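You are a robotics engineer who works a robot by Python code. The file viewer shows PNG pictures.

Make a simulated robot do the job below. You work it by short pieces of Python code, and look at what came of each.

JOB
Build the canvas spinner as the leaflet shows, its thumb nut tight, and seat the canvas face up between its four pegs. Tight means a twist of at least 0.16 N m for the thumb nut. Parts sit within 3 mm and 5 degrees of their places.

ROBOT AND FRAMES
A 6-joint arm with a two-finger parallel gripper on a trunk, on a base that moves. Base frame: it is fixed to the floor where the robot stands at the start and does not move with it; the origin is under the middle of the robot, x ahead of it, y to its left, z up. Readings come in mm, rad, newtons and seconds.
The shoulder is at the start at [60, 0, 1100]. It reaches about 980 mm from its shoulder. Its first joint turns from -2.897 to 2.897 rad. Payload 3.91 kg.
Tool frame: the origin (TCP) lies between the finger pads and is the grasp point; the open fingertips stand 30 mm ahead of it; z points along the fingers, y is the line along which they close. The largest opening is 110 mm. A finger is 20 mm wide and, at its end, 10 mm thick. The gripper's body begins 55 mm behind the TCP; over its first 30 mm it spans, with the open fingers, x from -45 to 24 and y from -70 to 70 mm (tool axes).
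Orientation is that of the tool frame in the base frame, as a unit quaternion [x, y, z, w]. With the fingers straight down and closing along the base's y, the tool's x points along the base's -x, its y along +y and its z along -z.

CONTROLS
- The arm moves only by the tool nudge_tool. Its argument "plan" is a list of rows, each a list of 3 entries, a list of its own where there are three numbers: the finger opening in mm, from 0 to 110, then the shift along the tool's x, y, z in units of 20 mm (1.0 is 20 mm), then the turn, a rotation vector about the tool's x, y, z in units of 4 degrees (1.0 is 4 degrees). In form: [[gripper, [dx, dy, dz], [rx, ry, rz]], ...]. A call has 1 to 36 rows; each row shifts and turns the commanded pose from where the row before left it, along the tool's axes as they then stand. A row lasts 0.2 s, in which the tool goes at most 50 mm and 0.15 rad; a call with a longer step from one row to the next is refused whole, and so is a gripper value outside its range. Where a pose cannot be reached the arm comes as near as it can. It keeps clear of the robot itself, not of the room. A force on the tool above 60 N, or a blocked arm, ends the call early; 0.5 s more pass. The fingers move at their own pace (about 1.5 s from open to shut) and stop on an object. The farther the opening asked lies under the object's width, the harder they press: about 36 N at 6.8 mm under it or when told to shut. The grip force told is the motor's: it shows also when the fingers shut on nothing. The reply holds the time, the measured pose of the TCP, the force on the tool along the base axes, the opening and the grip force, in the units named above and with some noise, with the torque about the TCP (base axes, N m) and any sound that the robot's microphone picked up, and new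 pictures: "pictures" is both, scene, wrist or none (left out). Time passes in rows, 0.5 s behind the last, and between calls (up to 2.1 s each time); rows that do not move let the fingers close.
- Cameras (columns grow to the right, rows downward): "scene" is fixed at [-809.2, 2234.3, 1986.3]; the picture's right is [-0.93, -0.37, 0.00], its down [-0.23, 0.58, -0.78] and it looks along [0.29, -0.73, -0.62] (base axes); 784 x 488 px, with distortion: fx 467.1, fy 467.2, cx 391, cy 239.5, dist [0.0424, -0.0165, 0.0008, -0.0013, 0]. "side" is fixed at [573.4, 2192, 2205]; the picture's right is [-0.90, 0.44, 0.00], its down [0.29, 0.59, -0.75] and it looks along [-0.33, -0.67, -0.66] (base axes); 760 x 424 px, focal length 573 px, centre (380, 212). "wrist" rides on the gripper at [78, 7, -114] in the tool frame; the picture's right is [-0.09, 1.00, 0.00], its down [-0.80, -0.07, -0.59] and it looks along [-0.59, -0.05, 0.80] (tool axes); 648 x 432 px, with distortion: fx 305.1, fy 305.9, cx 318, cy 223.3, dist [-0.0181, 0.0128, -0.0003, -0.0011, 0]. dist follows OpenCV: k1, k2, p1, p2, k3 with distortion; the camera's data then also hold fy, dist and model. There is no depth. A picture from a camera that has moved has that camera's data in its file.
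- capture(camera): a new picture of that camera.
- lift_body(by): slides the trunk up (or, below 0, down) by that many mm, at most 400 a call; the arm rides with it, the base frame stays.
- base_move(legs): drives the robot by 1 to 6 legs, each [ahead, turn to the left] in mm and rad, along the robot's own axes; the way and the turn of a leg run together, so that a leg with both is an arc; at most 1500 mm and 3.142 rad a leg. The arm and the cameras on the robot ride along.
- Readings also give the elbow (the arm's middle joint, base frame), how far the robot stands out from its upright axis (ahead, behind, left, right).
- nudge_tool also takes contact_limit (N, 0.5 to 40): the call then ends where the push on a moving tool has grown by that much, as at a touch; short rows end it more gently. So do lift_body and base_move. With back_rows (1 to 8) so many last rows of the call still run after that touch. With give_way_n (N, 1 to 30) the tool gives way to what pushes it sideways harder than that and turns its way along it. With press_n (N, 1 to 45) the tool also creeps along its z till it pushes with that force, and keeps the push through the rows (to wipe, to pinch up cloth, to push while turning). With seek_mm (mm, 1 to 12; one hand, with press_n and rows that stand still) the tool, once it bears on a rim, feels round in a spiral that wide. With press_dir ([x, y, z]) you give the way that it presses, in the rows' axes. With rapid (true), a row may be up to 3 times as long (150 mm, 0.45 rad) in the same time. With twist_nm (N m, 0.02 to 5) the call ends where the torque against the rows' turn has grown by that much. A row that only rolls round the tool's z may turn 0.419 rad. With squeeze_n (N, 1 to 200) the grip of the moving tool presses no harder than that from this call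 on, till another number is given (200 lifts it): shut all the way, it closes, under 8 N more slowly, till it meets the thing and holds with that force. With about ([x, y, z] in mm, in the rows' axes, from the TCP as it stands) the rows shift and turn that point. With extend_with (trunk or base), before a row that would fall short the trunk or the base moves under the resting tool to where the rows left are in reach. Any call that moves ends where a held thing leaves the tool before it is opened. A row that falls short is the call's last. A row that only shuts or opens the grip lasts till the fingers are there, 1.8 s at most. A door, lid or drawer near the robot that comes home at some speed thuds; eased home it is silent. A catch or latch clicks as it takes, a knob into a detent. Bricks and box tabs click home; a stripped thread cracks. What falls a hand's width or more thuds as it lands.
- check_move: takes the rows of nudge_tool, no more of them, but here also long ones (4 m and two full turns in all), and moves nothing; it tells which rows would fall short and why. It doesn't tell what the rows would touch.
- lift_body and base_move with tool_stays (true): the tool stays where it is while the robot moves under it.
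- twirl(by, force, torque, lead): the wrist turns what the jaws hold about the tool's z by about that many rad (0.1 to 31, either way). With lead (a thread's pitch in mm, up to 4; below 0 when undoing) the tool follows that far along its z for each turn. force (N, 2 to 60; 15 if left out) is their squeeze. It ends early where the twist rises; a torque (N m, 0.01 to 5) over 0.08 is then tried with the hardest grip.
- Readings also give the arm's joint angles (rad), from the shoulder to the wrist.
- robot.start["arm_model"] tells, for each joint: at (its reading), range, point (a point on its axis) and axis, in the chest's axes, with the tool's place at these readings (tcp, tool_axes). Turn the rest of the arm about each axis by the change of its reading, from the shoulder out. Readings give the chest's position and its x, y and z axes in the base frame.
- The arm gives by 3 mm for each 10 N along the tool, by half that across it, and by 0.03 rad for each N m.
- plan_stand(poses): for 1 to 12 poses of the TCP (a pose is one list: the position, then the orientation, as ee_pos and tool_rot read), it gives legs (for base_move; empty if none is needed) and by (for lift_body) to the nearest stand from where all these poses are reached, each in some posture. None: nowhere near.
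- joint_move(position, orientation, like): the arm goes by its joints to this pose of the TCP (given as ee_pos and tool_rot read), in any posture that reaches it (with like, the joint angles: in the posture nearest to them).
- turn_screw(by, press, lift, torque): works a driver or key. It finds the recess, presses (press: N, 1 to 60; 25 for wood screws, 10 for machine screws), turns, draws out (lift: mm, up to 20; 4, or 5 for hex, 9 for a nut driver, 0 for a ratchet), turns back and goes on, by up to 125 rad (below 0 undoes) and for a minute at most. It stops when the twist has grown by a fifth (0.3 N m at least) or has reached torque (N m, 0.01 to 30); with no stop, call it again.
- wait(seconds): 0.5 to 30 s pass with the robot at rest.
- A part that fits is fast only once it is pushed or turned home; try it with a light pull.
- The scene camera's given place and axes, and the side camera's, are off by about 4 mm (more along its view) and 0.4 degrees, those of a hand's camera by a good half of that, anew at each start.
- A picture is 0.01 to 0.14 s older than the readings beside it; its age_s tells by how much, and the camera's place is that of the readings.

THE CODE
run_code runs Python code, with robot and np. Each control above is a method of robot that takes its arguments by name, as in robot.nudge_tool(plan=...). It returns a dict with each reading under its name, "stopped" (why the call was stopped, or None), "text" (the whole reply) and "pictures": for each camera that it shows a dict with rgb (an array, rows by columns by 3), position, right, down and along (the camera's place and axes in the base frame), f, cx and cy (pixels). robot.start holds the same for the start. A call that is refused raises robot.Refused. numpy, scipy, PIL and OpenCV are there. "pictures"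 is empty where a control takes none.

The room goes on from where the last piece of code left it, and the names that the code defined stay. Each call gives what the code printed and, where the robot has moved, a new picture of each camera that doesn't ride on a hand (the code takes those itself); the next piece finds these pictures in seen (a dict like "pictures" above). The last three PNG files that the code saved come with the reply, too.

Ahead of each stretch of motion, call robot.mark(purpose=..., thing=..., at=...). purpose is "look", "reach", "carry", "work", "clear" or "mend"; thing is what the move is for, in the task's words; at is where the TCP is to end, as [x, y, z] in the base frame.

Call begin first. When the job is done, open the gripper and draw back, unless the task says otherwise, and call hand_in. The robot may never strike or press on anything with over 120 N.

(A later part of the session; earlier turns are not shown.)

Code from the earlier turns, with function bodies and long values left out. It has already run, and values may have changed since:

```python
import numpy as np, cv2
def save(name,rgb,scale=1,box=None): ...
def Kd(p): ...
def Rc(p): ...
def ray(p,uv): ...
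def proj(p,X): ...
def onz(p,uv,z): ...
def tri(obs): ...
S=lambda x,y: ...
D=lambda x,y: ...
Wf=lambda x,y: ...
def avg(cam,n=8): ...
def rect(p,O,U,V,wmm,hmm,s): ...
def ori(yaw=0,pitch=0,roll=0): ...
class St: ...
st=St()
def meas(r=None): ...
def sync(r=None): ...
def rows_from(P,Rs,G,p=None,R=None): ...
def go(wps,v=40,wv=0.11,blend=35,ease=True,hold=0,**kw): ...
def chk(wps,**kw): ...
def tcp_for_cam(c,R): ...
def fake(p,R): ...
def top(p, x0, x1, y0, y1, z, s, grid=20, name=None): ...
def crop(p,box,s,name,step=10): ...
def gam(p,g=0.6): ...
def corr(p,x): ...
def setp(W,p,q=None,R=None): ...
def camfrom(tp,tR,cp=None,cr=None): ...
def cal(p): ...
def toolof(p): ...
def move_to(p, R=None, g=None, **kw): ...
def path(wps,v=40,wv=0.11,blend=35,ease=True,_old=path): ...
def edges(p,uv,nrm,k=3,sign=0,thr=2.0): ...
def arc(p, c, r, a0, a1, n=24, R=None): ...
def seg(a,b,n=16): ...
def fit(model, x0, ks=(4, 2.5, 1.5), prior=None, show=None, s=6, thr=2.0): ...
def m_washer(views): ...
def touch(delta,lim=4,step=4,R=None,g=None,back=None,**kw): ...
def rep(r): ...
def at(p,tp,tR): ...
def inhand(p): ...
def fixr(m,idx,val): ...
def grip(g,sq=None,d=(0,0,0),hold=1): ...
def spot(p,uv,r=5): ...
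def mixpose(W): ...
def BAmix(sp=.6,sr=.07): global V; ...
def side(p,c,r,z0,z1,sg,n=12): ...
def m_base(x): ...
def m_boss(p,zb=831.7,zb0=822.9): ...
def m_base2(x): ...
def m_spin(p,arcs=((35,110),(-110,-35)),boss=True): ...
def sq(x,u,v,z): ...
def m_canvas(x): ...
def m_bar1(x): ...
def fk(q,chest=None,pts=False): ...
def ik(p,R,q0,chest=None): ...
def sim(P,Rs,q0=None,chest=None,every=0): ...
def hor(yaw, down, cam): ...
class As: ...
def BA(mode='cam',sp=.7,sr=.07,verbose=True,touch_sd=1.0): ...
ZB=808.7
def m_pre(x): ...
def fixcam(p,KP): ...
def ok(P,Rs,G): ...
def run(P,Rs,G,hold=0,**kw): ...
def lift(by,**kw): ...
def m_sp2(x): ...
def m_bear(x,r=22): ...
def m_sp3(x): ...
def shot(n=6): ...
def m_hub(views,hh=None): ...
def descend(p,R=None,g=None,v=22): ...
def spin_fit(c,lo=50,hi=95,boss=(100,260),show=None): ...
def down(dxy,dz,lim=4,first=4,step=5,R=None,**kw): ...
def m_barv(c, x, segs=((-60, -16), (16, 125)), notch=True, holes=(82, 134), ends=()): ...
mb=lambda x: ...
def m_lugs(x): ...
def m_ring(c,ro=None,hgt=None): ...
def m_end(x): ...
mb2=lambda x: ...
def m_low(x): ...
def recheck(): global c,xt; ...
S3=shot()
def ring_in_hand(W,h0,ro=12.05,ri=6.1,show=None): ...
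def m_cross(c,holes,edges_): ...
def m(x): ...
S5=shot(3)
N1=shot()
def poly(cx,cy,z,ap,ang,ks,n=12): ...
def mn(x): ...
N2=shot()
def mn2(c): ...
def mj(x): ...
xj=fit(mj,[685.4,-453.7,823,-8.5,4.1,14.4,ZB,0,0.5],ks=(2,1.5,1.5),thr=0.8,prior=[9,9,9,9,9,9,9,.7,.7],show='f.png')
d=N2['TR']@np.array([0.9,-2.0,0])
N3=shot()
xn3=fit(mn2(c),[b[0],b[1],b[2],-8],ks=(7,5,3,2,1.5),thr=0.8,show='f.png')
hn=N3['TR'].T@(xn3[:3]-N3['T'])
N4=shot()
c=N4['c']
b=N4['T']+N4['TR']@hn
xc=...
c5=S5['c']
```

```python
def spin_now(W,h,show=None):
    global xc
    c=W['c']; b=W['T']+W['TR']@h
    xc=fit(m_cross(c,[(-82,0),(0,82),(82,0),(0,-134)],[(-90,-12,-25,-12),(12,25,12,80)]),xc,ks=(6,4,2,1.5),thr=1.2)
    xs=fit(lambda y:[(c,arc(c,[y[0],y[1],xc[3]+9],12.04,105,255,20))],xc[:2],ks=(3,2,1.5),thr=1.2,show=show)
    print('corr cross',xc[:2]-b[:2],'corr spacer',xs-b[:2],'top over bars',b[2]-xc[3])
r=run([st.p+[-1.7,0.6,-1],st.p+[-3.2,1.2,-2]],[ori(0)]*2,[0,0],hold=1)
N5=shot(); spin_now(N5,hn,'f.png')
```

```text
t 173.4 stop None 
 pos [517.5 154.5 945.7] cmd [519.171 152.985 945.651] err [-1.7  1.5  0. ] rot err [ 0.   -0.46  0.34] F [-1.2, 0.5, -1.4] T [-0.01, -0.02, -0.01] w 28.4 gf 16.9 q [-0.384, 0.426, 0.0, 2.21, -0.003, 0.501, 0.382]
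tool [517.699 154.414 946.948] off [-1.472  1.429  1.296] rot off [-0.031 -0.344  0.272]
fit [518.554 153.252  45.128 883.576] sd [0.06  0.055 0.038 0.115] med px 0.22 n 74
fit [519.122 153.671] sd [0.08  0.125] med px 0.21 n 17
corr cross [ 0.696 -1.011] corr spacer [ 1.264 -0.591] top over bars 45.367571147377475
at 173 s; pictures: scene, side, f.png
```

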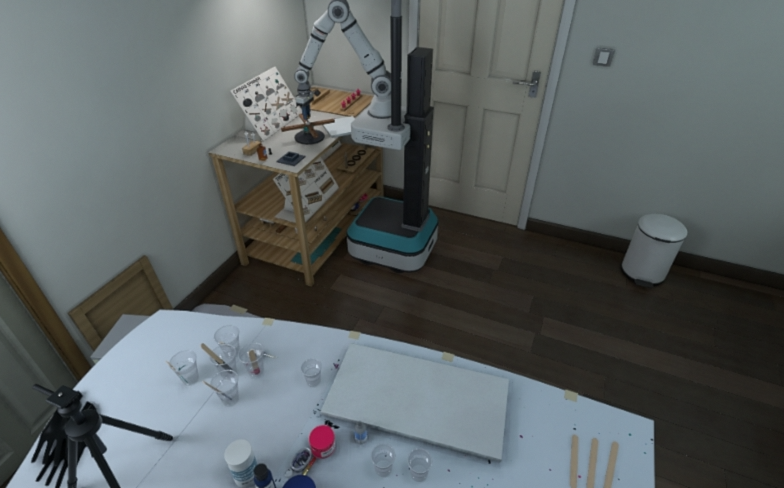

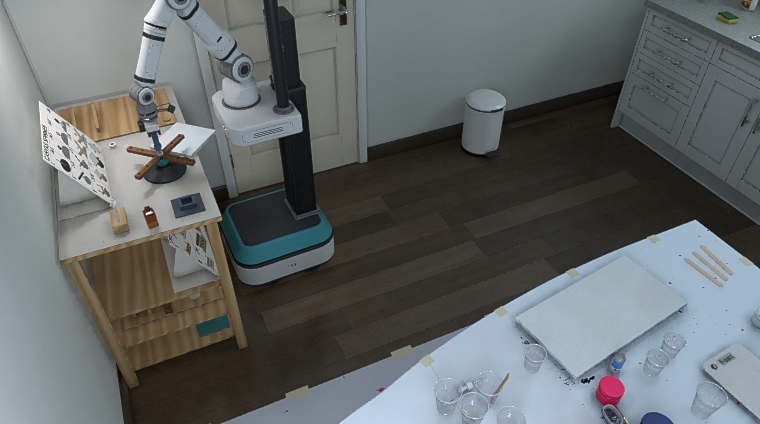

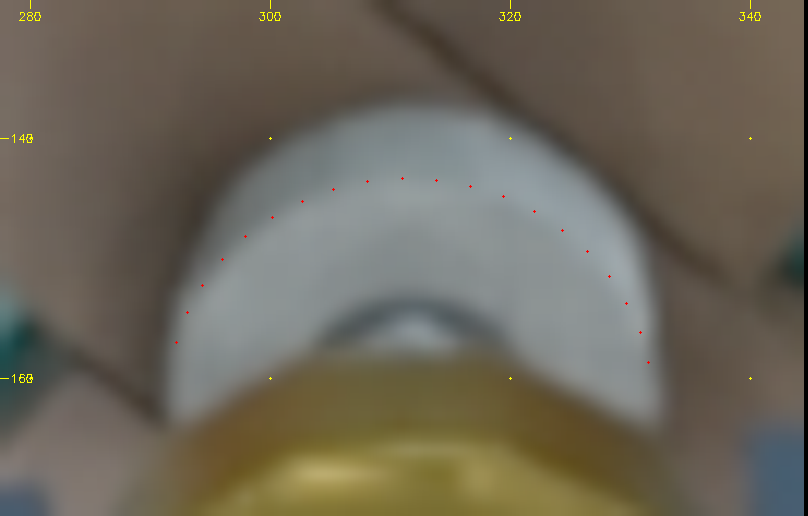

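```python
r=down([0.5,-0.5],13,lim=4,first=1.5,step=2,R=ori(0))
N6=shot(); spin_now(N6,hn,'f.png'); save('w.png',gam(N6)['rgb'][110:240,230:400],7); print(r['text'])
```

```text
t 175.1 stop stopped in row 6: the force on the tool changed by as much as was asked; the commanded pose now lies on the row's line, as far along as the tool got 
 pos [516.8 154.5 941.9] cmd [518.199 153.914 941.9  ] err [-1.4  0.6 -0. ] rot err [0.23 0.11 0.  ] F [-0.4, 0.3, 0.6] T [-0.02, -0.03, 0.01] w 28.4 gf 16.8 q [-0.384, 0.438, 0.0, 2.206, 0.007, 0.496, 0.379]
tool [517.694 154.764 942.92 ] off [-0.505  0.85   1.02 ] rot off [ 0.214  0.007 -0.041]
fit [519.156 152.707  45.052 884.279] sd [0.06  0.051 0.037 0.116] med px 0.19 n 64
fit [516.859 153.805] sd [0.136 0.103] med px 0.27 n 11
corr cross [ 1.415 -1.982] corr spacer [-0.882 -0.884] top over bars 40.63660110546505
t: 175.1
ee_pos: [516.8, 154.5, 941.9]
tool_rot: [0.0, 1.0, 0.002, -0.001]
contact_force: [-0.4, 0.3, 0.6]
wrist_torque: [-0.02, -0.03, 0.01]
width: 28.4
grasp_force: 16.8
joint angles: [-0.384, 0.438, 0.0, 2.206, 0.007, 0.496, 0.379]
elbow: [321.9, 72.9, 1454.9]
joints allow a turn about the tool's z of: [2.618, -3.316]
trunk travel left (down, up): [-533.0, 77.0]
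robot x, y, heading: [75.7, 1.5, 0.001]
stands out: [501.0, 260.0, 263.0, 263.0]
chest position: [74.6, -1.1, 1109.1]
chest axes: [[1.0, 0.0001, -0.0001], [-0.0001, 1.0, -0.0001], [0.0001, 0.0001, 1.0]]
stopped in row 6: the force on the tool changed by as much as was asked; the commanded pose now lies on the row's line, as far along as the tool got
at 175 s; pictures: scene, side, f.png, w.png
```

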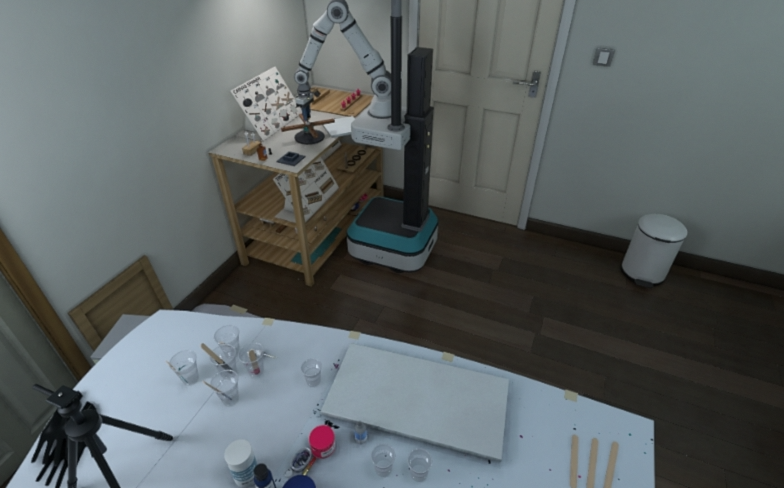

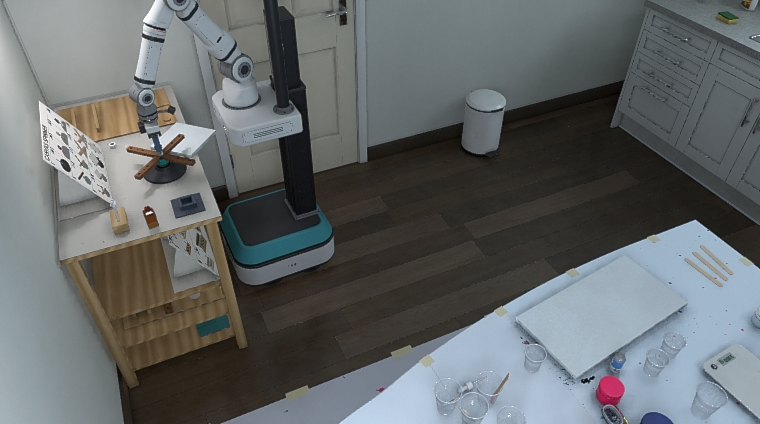

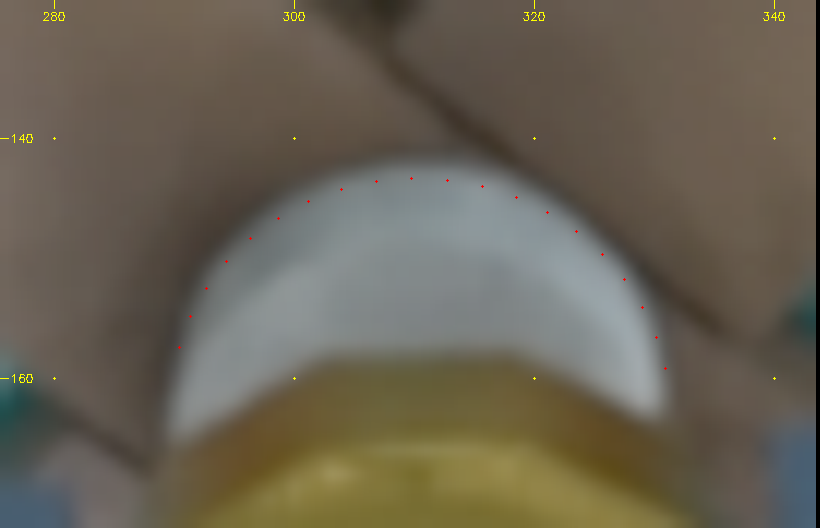

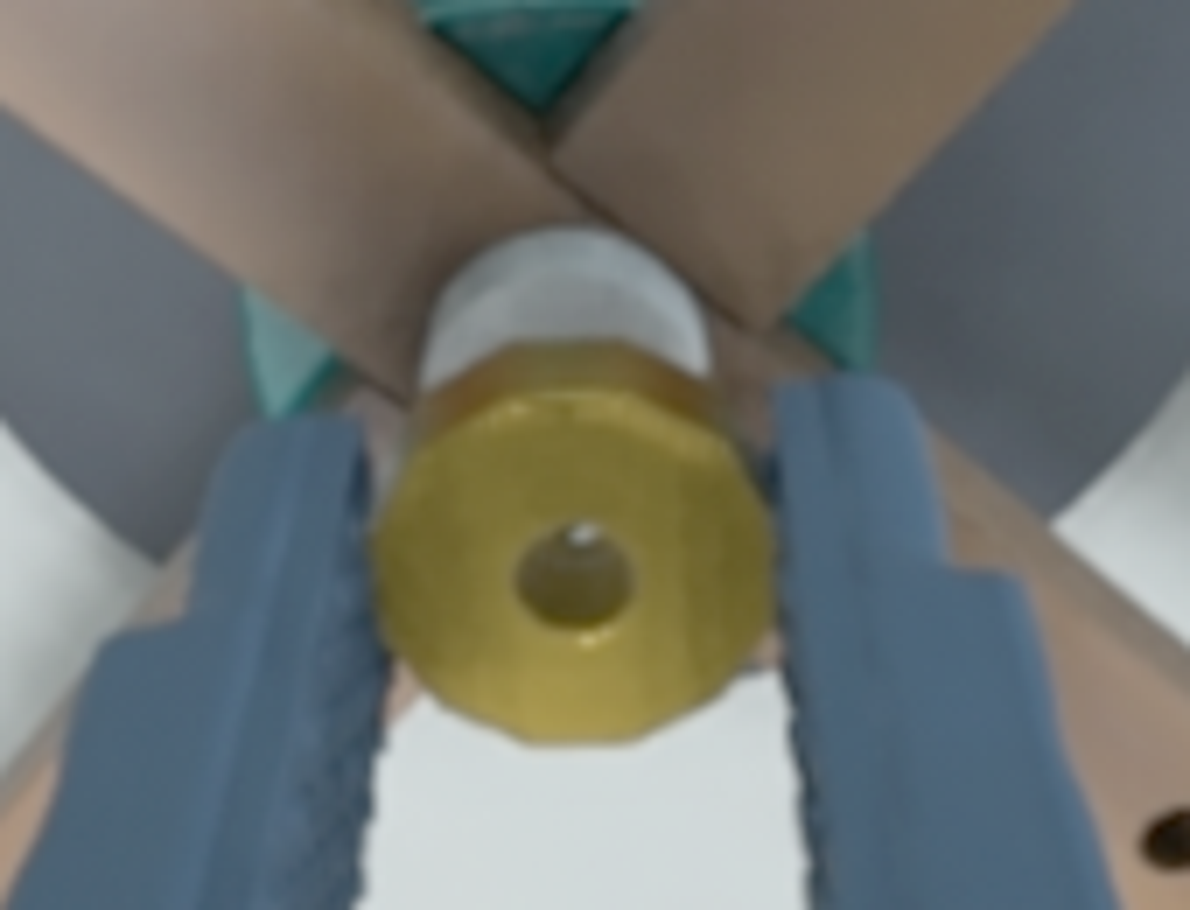

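```python
p0=st.p.copy()
r=run([p0+[0.7,-0.9,0],p0+[1.3,-1.7,0]],[ori(0)]*2,[0,0],hold=5,press_n=4)
N7=shot(); spin_now(N7,hn); save('w.png',gam(N7)['rgb'][110:240,230:400],7); print(r['text'])
```

```text
t 176.8 stop None 
 pos [518.  153.2 935. ] cmd [518.994 153.064 942.92 ] err [-1.   0.1 -7.9] rot err [0.23 0.11 0.  ] F [-0.2, 0.9, -0.9] T [0.02, 0.01, -0.02] w 28.4 gf 17.2 q [-0.379, 0.456, 0.0, 2.208, 0.009, 0.48, 0.372]
   {'mean force': [-0.13, 0.12, -0.52]}
tool [518.147 152.941 935.205] off [-0.847 -0.122 -7.716] rot off [ 0.197  0.172 -0.039]
fit [518.19  152.869  45.087 883.485] sd [0.061 0.051 0.035 0.11 ] med px 0.21 n 69
fit [518.741 152.63 ] sd [0.106 0.089] med px 0.36 n 16
corr cross [0.048 0.009] corr spacer [ 0.599 -0.231] top over bars 33.71407792241541
t: 176.8
ee_pos: [518.0, 153.2, 935.0]
tool_rot: [0.0, 1.0, 0.002, -0.001]
contact_force: [-0.2, 0.9, -0.9]
mean force: [-0.13, 0.12, -0.52]
wrist_torque: [0.02, 0.01, -0.02]
width: 28.4
grasp_force: 17.2
joint angles: [-0.379, 0.456, 0.0, 2.208, 0.009, 0.48, 0.372]
elbow: [329.4, 77.5, 1450.3]
joints allow a turn about the tool's z of: [2.618, -3.316]
trunk travel left (down, up): [-533.0, 77.0]
robot x, y, heading: [75.7, 1.5, 0.001]
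stands out: [502.0, 260.0, 263.0, 263.0]
chest position: [74.6, -1.1, 1109.2]
chest axes: [[1.0, 0.0001, -0.0001], [-0.0001, 1.0, 0.0], [0.0001, 0.0, 1.0]]
at 177 s; pictures: scene, side, w.png
```

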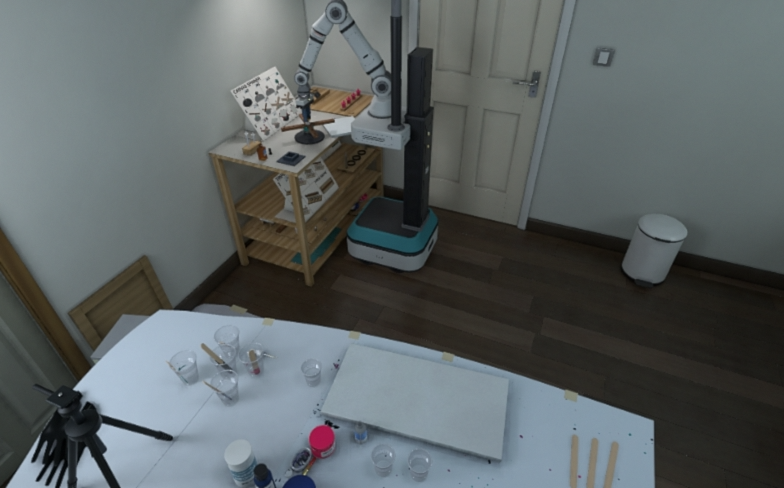

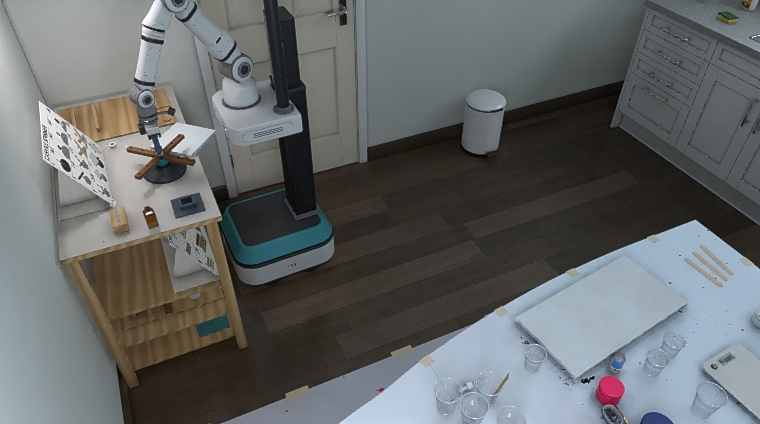

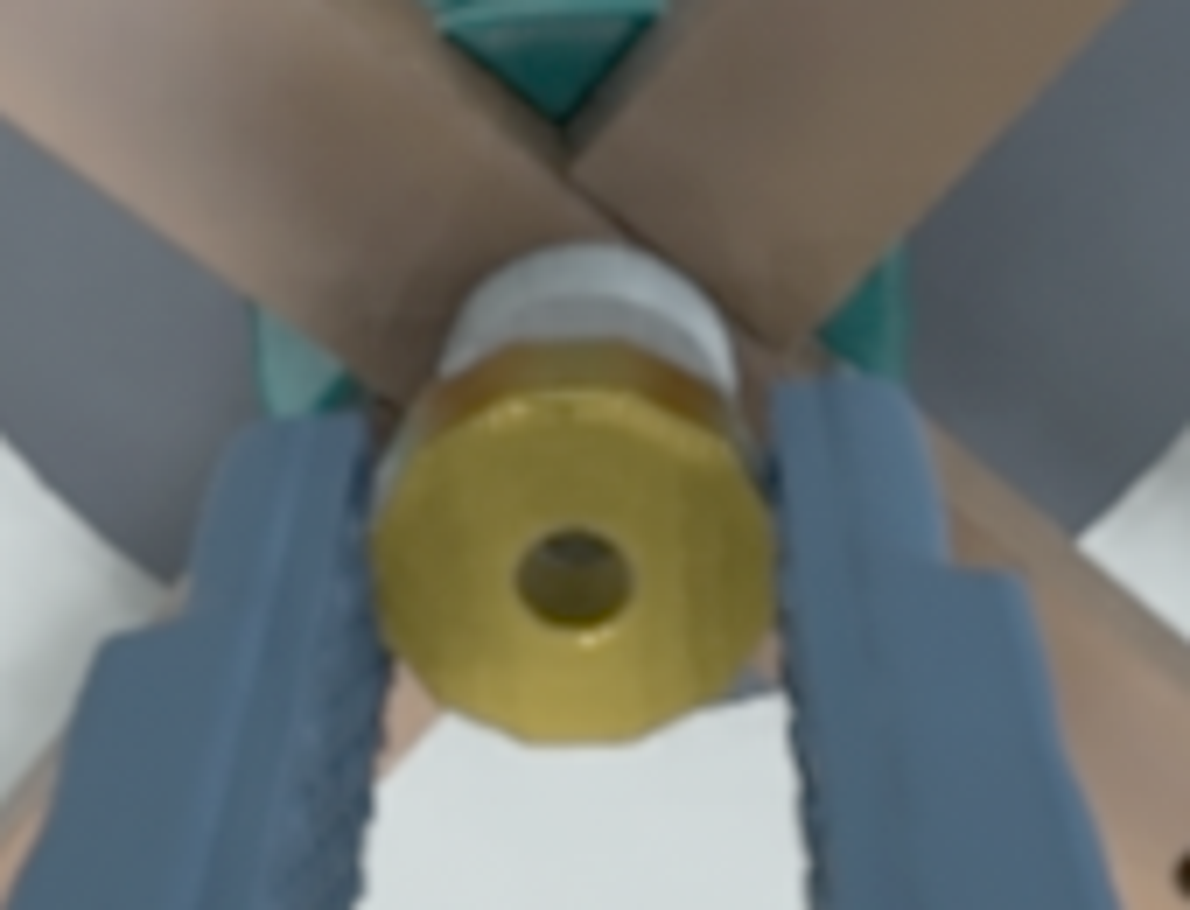

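```python
robot.mark(purpose="work",thing="thumb nut",at=[518.2,152.9,925.5])
plan=[[0,[0,0,0],[0,0,0]]]*3+[[0,[0,0,0],[0,0,a]] for a in (1.5,3,3.75,3.75,3.75,3.75,3,0)]+[[0,[0,0,0],[0,0,0]]]
r=robot.nudge_tool(plan=plan,press_n=4,twist_nm=0.15); st.last=r; sync(r); print(r['text'])
N8=shot(); save('w.png',gam(N8)['rgb'],2)
```

```text
t: 179.4
ee_pos: [517.3, 152.5, 932.0]
tool_rot: [0.707, 0.707, -0.003, -0.002]
contact_force: [-3.0, -1.5, 4.4]
mean force: [-2.14, -0.52, 3.72]
wrist_torque: [0.02, -0.01, 0.02]
width: 28.5
grasp_force: 20.2
joint angles: [-0.379, 0.464, 0.0, 2.204, 0.003, 0.48, 1.948]
elbow: [332.5, 80.8, 1448.6]
joints allow a turn about the tool's z of: [1.047, -4.887]
trunk travel left (down, up): [-533.0, 77.0]
robot x, y, heading: [75.7, 1.5, 0.001]
stands out: [502.0, 260.0, 263.0, 263.0]
chest position: [74.2, -1.2, 1109.2]
chest axes: [[1.0, 0.0001, 0.0003], [-0.0001, 1.0, 0.0001], [-0.0003, -0.0001, 1.0]]
tool [518.214 152.673 933.02 ] off [0.914 0.173 1.02 ] rot off [-0.034  0.06  -0.042]
at 179 s; pictures: scene, side, w.png
```

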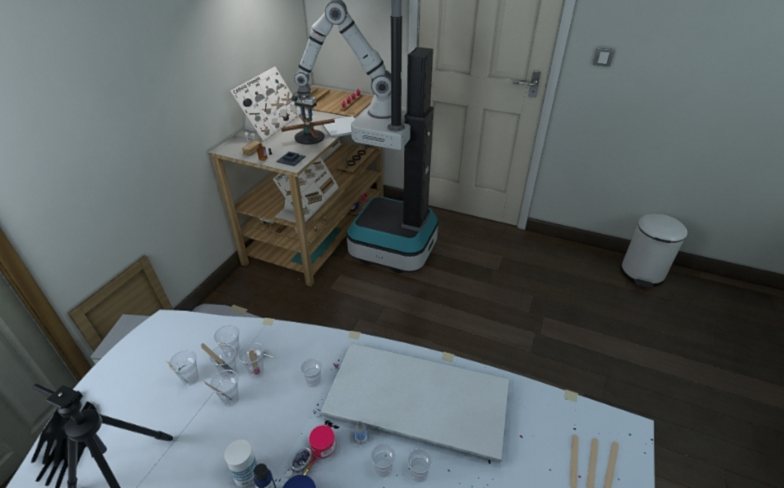

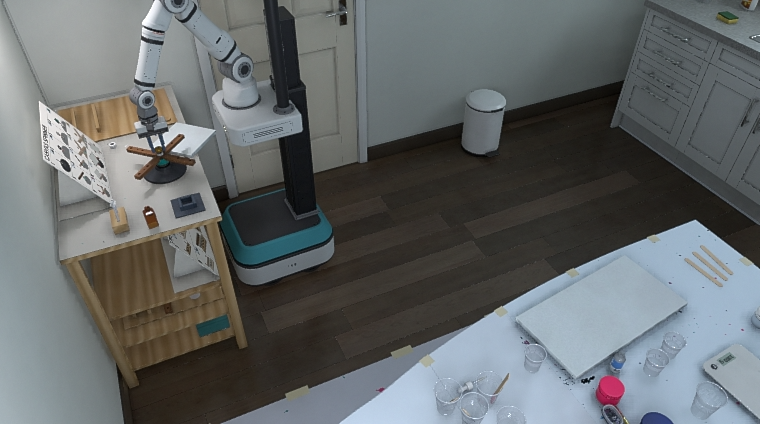

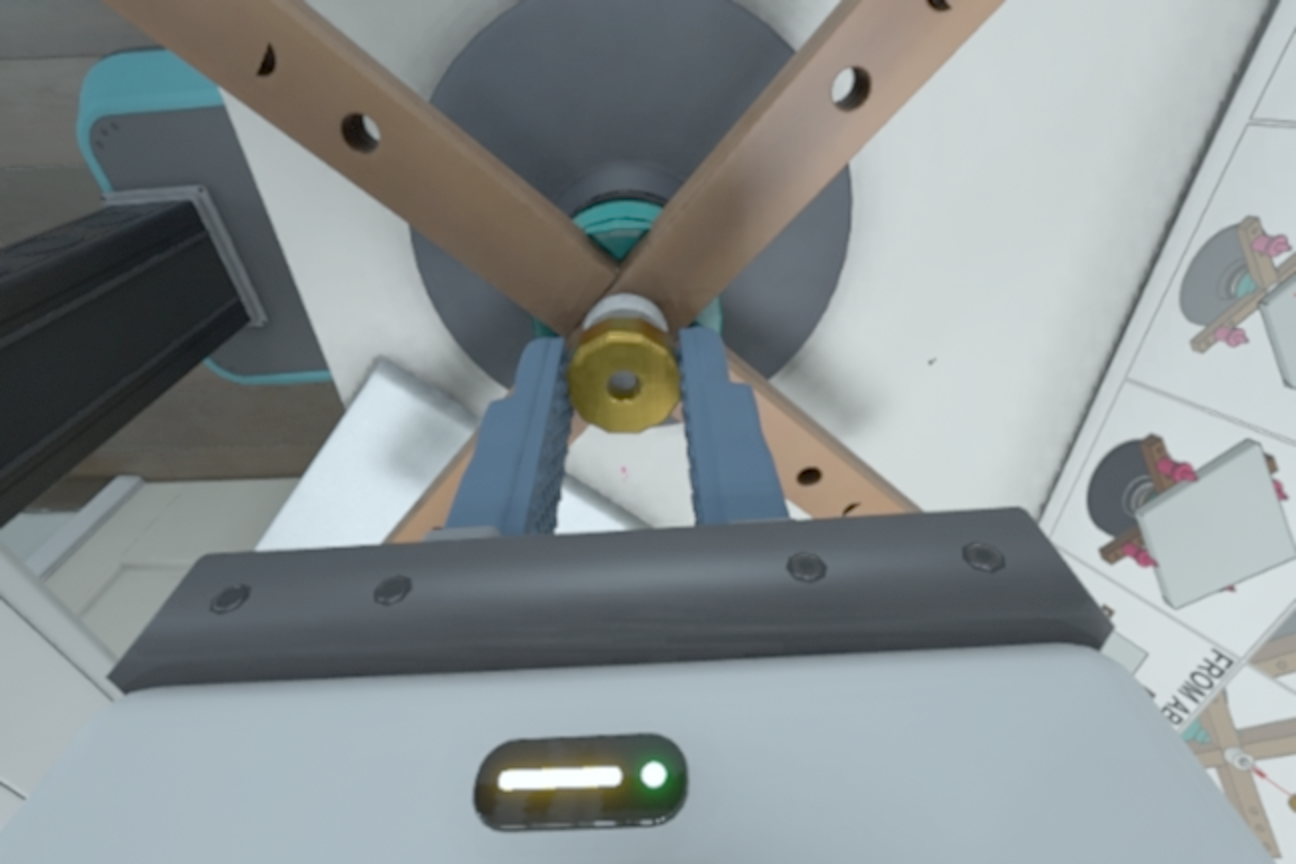

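```python
r=robot.twirl(by=31,force=15,torque=0.24,lead=1.25); st.last=r; sync(r); print(r['text'])
N9=shot(); save('w.png',gam(N9)['rgb'],2)
```

```text
t: 245.9
ee_pos: [517.7, 153.1, 927.3]
tool_rot: [0.91, 0.415, 0.001, -0.004]
contact_force: [-0.1, 0.5, -0.9]
mean force: [-0.06, -0.03, -0.28]
wrist_torque: [-0.02, -0.01, -0.01]
width: 44.1
grasp_force: 0.1
joint angles: [-0.375, 0.469, 0.0, 2.213, 0.023, 0.461, 2.641]
elbow: [333.4, 77.8, 1447.7]
trunk travel left (down, up): [-533.0, 77.0]
robot x, y, heading: [75.7, 1.5, 0.001]
stands out: [525.0, 260.0, 263.0, 263.0]
chest position: [74.6, -1.1, 1109.2]
chest axes: [[1.0, 0.0001, -0.0001], [-0.0001, 1.0, 0.0], [0.0001, 0.0, 1.0]]
fingers rolled: 19.548
strokes: 7
tool [517.361 153.171 928.038] off [-0.339  0.071  0.738] rot off [-0.012  0.143 -0.01 ]
at 246 s; pictures: scene, side, w.png
```

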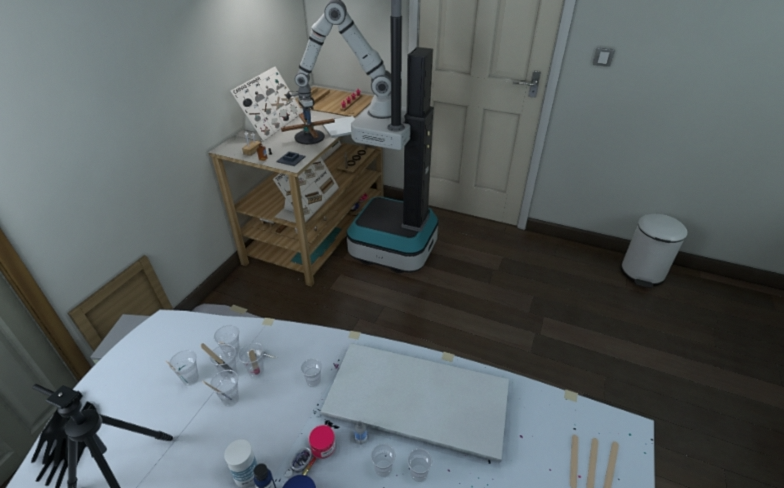

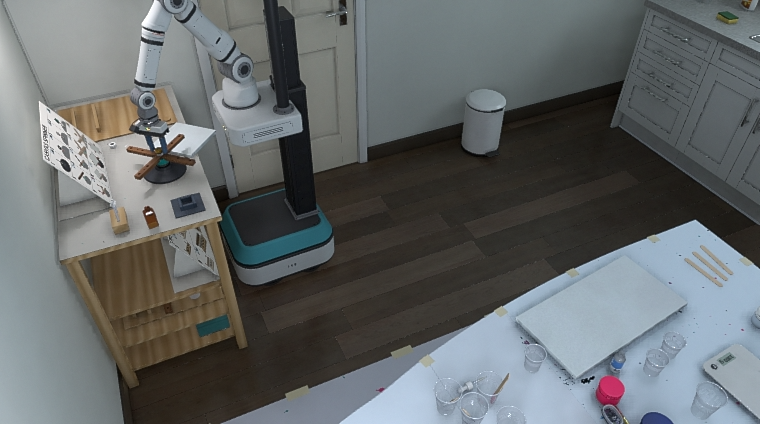

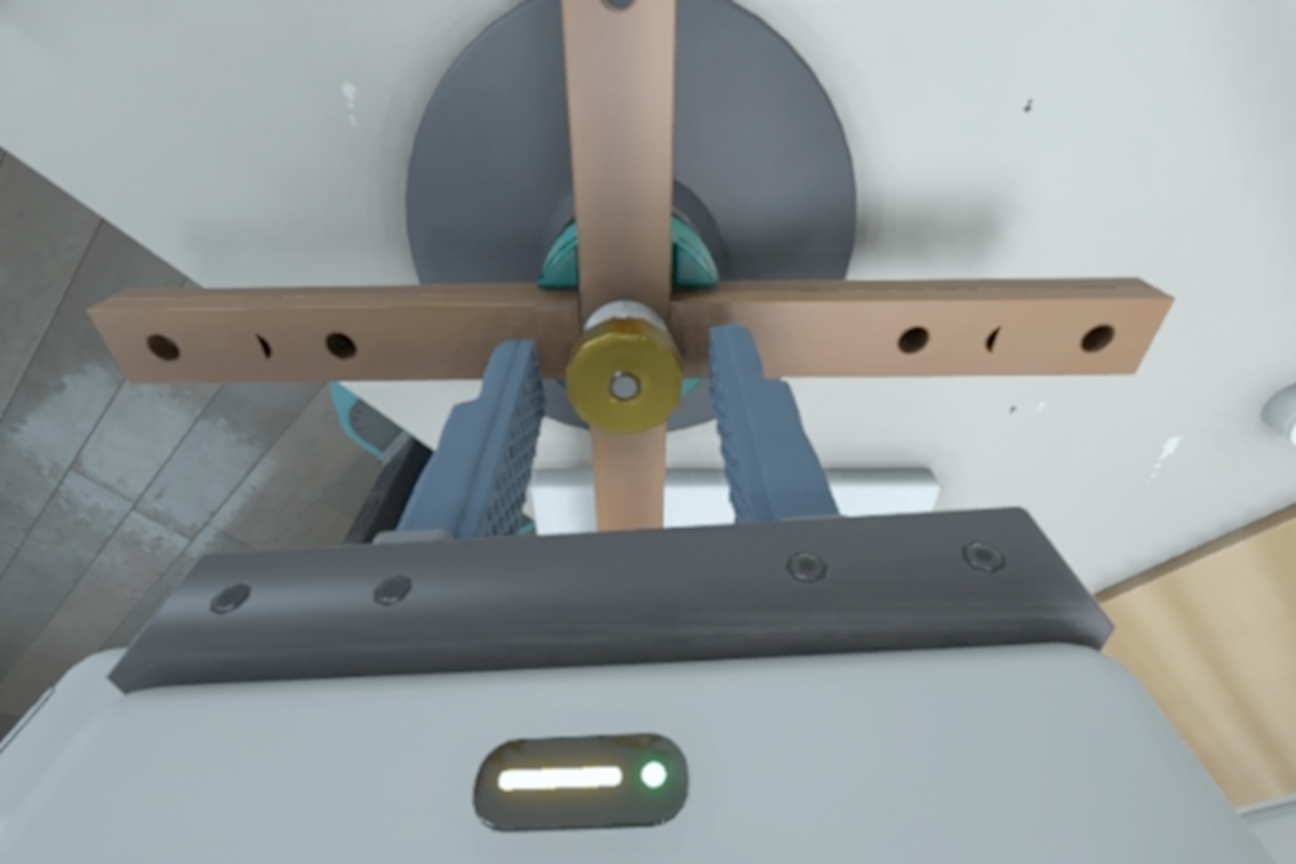

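```python
print({k:v for k,v in r.items() if k not in('text','pictures')})
def nut_h(W,show=None):
    global xc
    c=W['c']; yaw=np.degrees(np.arctan2(-W['TR'][1,0],-W['TR'][0,0]))
    holes=[]
    for u,v in [(82,0),(-82,0),(0,82),(0,-82),(134,0),(-134,0),(0,134),(0,-134)]:
        q=proj(c,sq(xc,u,v,xc[3])[None])[0]
        if 15<q[0]<633 and 12<q[1]<245 and not(205<q[0]<415 and q[1]>155): holes.append((u,v))
    xc=fit(m_cross(c,holes,[]),xc,ks=(8,5,3,2,1.5),thr=1.2,prior=[3,3,9,1.5])
    b=W['T']+W['TR']@np.array([0,0,18.5])
    y=fit(lambda x:[(c,arc(c,x[:3],4.12,-180,180,20)),(c,arc(c,x[:3],14.75,-100,100,40))],b,ks=(5,3,2,1.5),thr=0.8,show=show)
    # where the ray through the nut's centre passes the spindle's axis
    d=y-c['position']; t=(xc[:2]-c['position'][:2])@d[:2]/(d[:2]@d[:2]); z=(c['position']+t*d)[2]
    print('yaw',yaw,'holes',holes,'nut top over bars: by size',y[2]-xc[3],'by axis',z-xc[3],'in tool',W['TR'].T@(y-W['T']))
nut_h(N8); nut_h(N9,'f.png')
```

```text
{'stopped': None, 't': 245.9, 'ee_pos': [517.7, 153.1, 927.3], 'tool_rot': [0.91, 0.415, 0.001, -0.004], 'contact_force': [-0.1, 0.5, -0.9], 'mean force': [-0.06, -0.03, -0.28], 'wrist_torque': [-0.02, -0.01, -0.01], 'width': 44.1, 'grasp_force': 0.1, 'joint angles': [-0.375, 0.469, 0.0, 2.213, 0.023, 0.461, 2.641], 'elbow': [333.4, 77.8, 1447.7], 'trunk travel left (down, up)': [-533.0, 77.0], 'robot x, y, heading': [75.7, 1.5, 0.001], 'stands out': [525.0, 260.0, 263.0, 263.0], 'chest position': [74.6, -1.1, 1109.2], 'chest axes': [[1.0, 0.0001, -0.0001], [-0.0001, 1.0, 0.0], [0.0001, 0.0, 1.0]], 'fingers rolled': 19.548, 'strokes': 7}
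fit [517.044 151.379  44.849 885.079] sd [0.105 0.069 0.06  0.226] med px 0.42 n 32
fit [517.939 152.208 914.243] sd [0.073 0.334 0.483] med px 0.27 n 57
yaw -90.04126786054614 holes [(82, 0), (0, 82)] nut top over bars: by size 29.1643147668334 by axis 27.593040491339707 in tool [-0.428 -0.122 18.779]
fit [516.061 152.628  45.221 883.791] sd [0.046 0.042 0.021 0.058] med px 0.1 n 60
fit [516.125 152.355 907.916] sd [0.295 0.26  0.528] med px 0.22 n 42
yaw -130.98099090977533 holes [(0, 82), (0, -82), (0, 134), (0, -134)] nut top over bars: by size 24.12545553899122 by axis 24.34649129546756 in tool [-1.493 -0.233 20.12 ]
at 246 s; pictures: f.png
```

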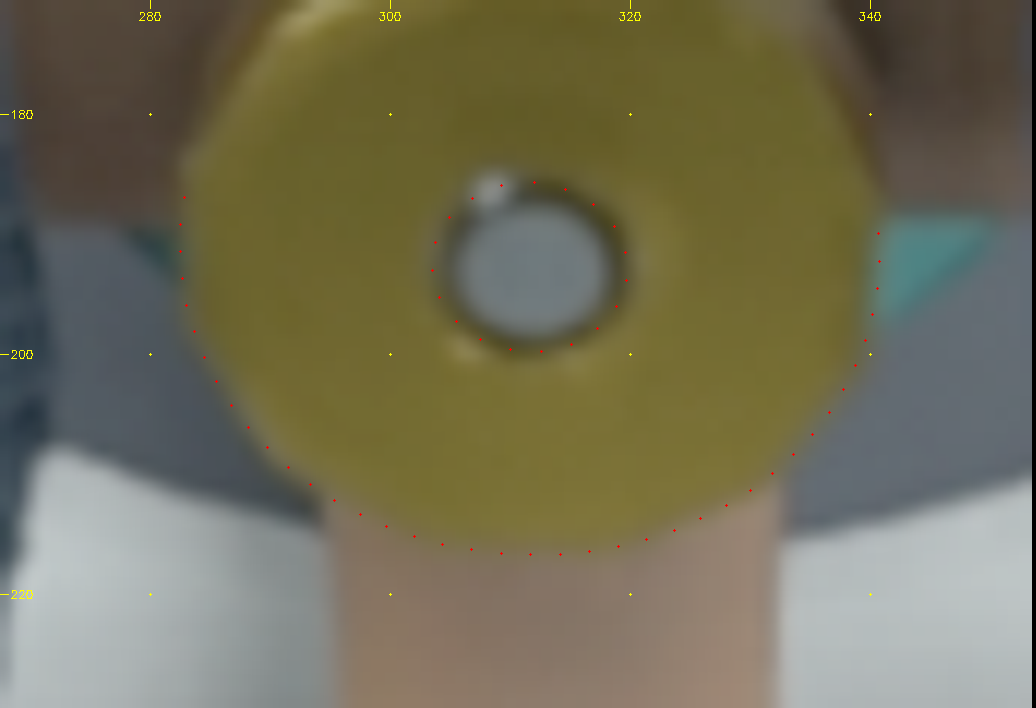

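```python
r=robot.twirl(by=18,force=15,torque=0.24,lead=1.5); st.last=r; sync(r); print(r['text'])
N10=shot(); save('w.png',gam(N10)['rgb'],2)
```

```text
t: 279.8
ee_pos: [518.9, 153.8, 926.2]
tool_rot: [-0.375, 0.927, 0.003, 0.004]
contact_force: [-0.6, -0.2, 0.9]
mean force: [-0.26, -0.02, 0.36]
wrist_torque: [0.01, 0.02, 0.0]
width: 43.4
grasp_force: 0.1
joint angles: [-0.379, 0.473, 0.0, 2.217, 0.016, 0.443, -0.403]
elbow: [337.6, 80.6, 1445.8]
trunk travel left (down, up): [-533.0, 77.0]
robot x, y, heading: [75.7, 1.5, 0.001]
stands out: [500.0, 260.0, 263.0, 263.0]
chest position: [74.6, -1.1, 1109.2]
chest axes: [[1.0, 0.0001, -0.0001], [-0.0001, 1.0, 0.0], [0.0001, 0.0, 1.0]]
fingers rolled: 3.997
strokes: 4
stopped: the twist at the wrist rose to the torque asked for
tool [518.475 153.251 926.201] off [-0.425 -0.549  0.001] rot off [-0.041  0.051 -0.039]
at 280 s; pictures: scene, side, w.png
```

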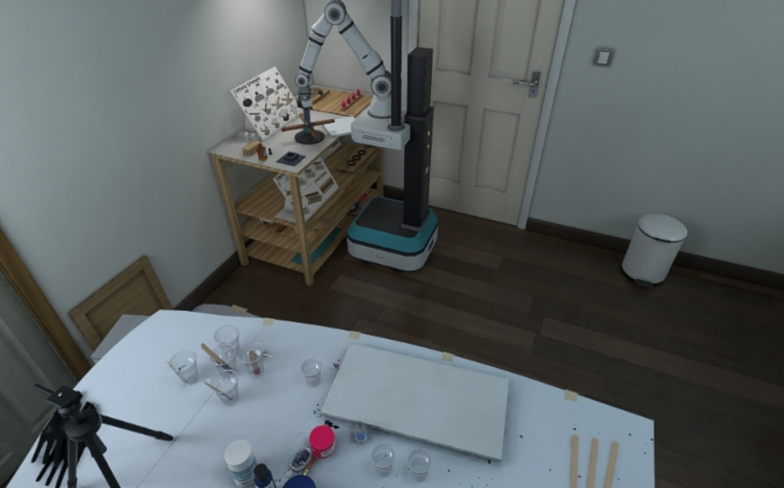

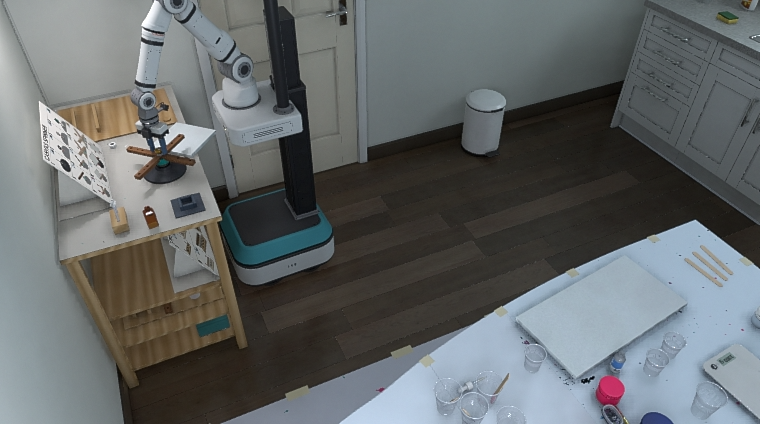

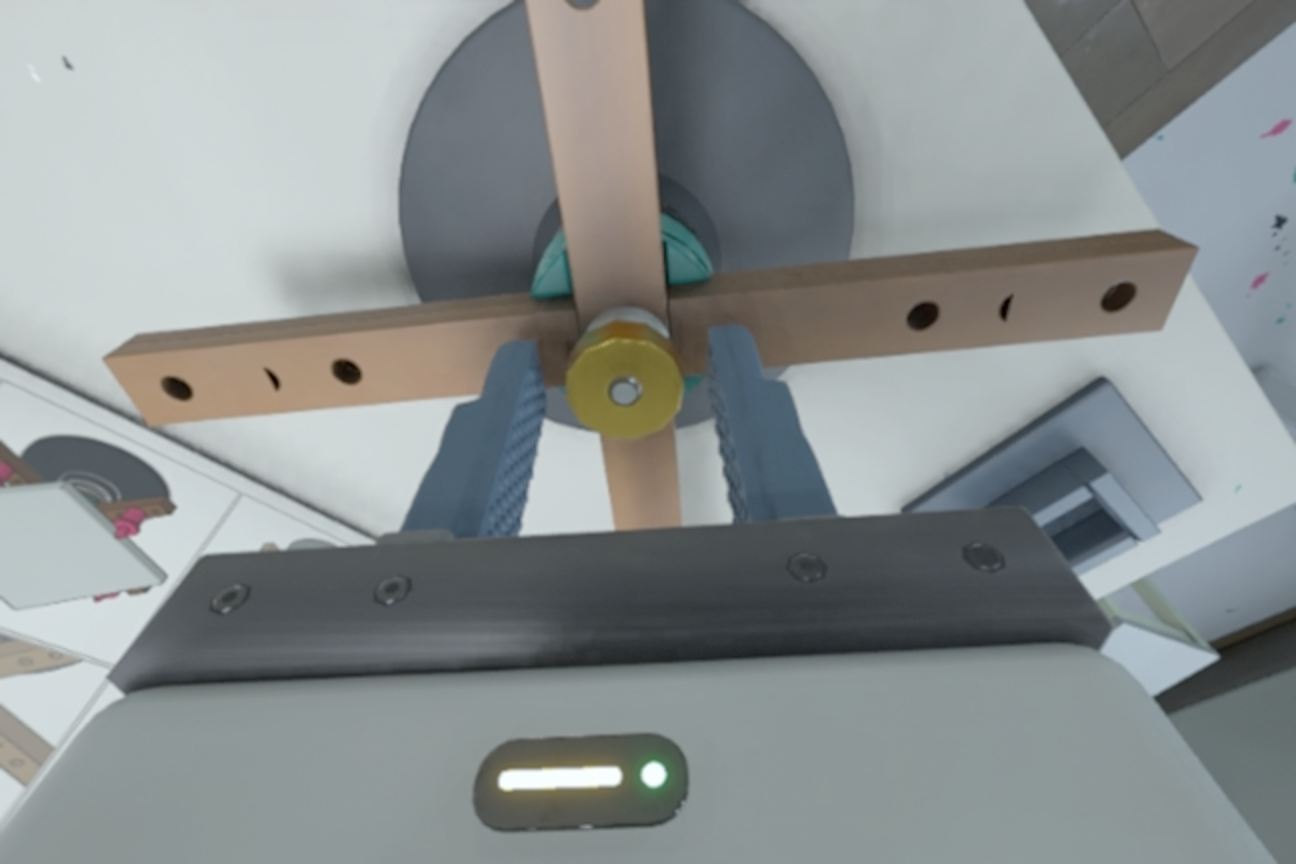

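```python
xc=np.array([518.5,153,45.1,883.5]); nut_h(N10,'f.png')
c=N10['c']; cc=dict(c); cc['rgb']=gam(N10)['rgb']
ims=[]
for W in (N10,N9,N8,S3):
    c=dict(W['c']); c['rgb']=gam(W)['rgb']
    for u,v in ((0,107),(0,-107),(-107,0),(107,0)):
        o=sq(xc,u,v,xc[3]); q=proj(c,o[None])[0]
        if 10<q[0]<638 and 10<q[1]<245 and not(205<q[0]<415 and q[1]>155):
            e=np.array([u,v])/107.; a=np.radians(xc[2]); er=np.array([e[0]*np.cos(a)-e[1]*np.sin(a),e[0]*np.sin(a)+e[1]*np.cos(a),0]); et=np.cross(er,[0,0,1.])
            ims.append(rect(c,o-er*35-et*14,er,et,70,28,8))
save('g.png',np.vstack([np.hstack(ims[i:i+2]) for i in range(0,len(ims)-1,2)]))
```

```text
fit [519.195 154.327  45.377 884.133] sd [0.053 0.043 0.022 0.062] med px 0.15 n 60
fit [519.02  154.03  909.099] sd [0.241 0.179 0.414] med px 0.32 n 54
yaw 44.010199927424026 holes [(0, 82), (0, -82), (0, 134), (0, -134)] nut top over bars: by size 24.965887390938633 by axis 24.447570615188056 in tool [-0.788  0.136 17.11 ]
at 280 s; pictures: f.png, g.png
```

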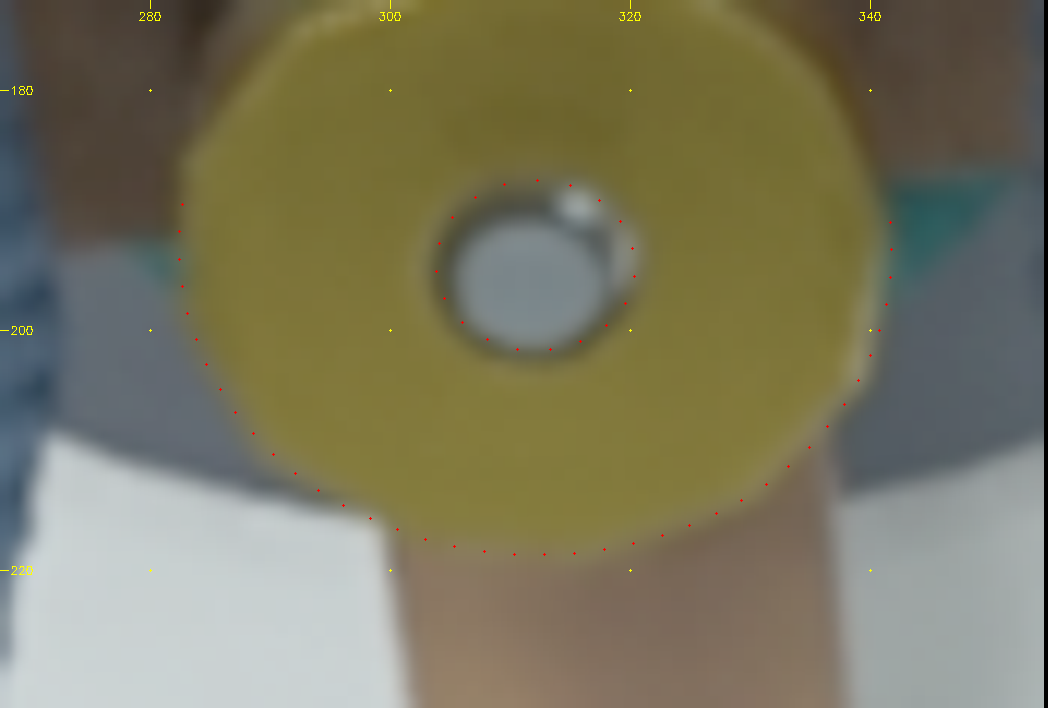

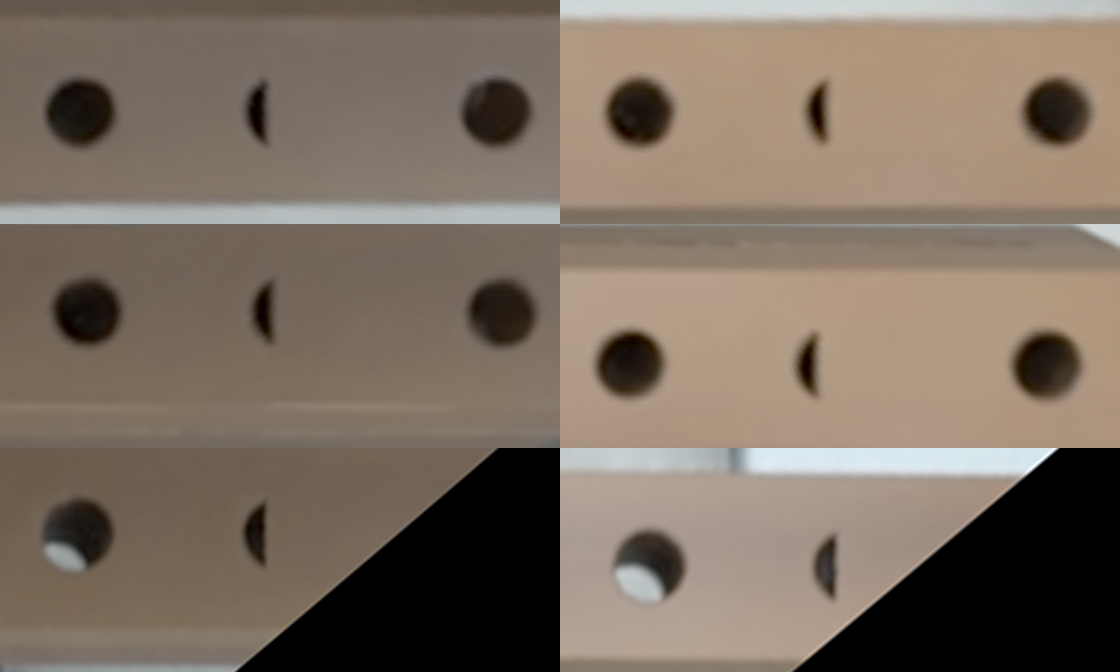

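```python
robot.mark(purpose="reach",thing="first peg",at=[499,-243,870])
p0=st.p.copy()
r=go([([p0[0],p0[1],975],st.R,48),([501,-190,965],ori(0),48),([499,-243,918],ori(0),48)],v=42,hold=1)
P1=shot(); save('w.png',gam(P1)['rgb'],2); crop(gam(P1),(60,90,360,210),5,'n.png',step=20);
```

```text
t 283.1 stop None 
 pos [ 496.9 -241.   918.1] cmd [ 499. -243.  918.] err [-2.1  2.   0.1] rot err [-0.23  0.11 -0.23] F [-0.4, 0.4, 0.2] T [0.0, 0.03, 0.03] w 47.4 gf 0.0 q [0.583, 0.524, 0.0, 2.145, -0.005, 0.473, -0.574]
tool [ 496.851 -241.327  918.522] off [-2.149  1.673  0.522] rot off [-0.251  0.131 -0.19 ]
at 283 s; pictures: scene, side, w.png, n.png
```

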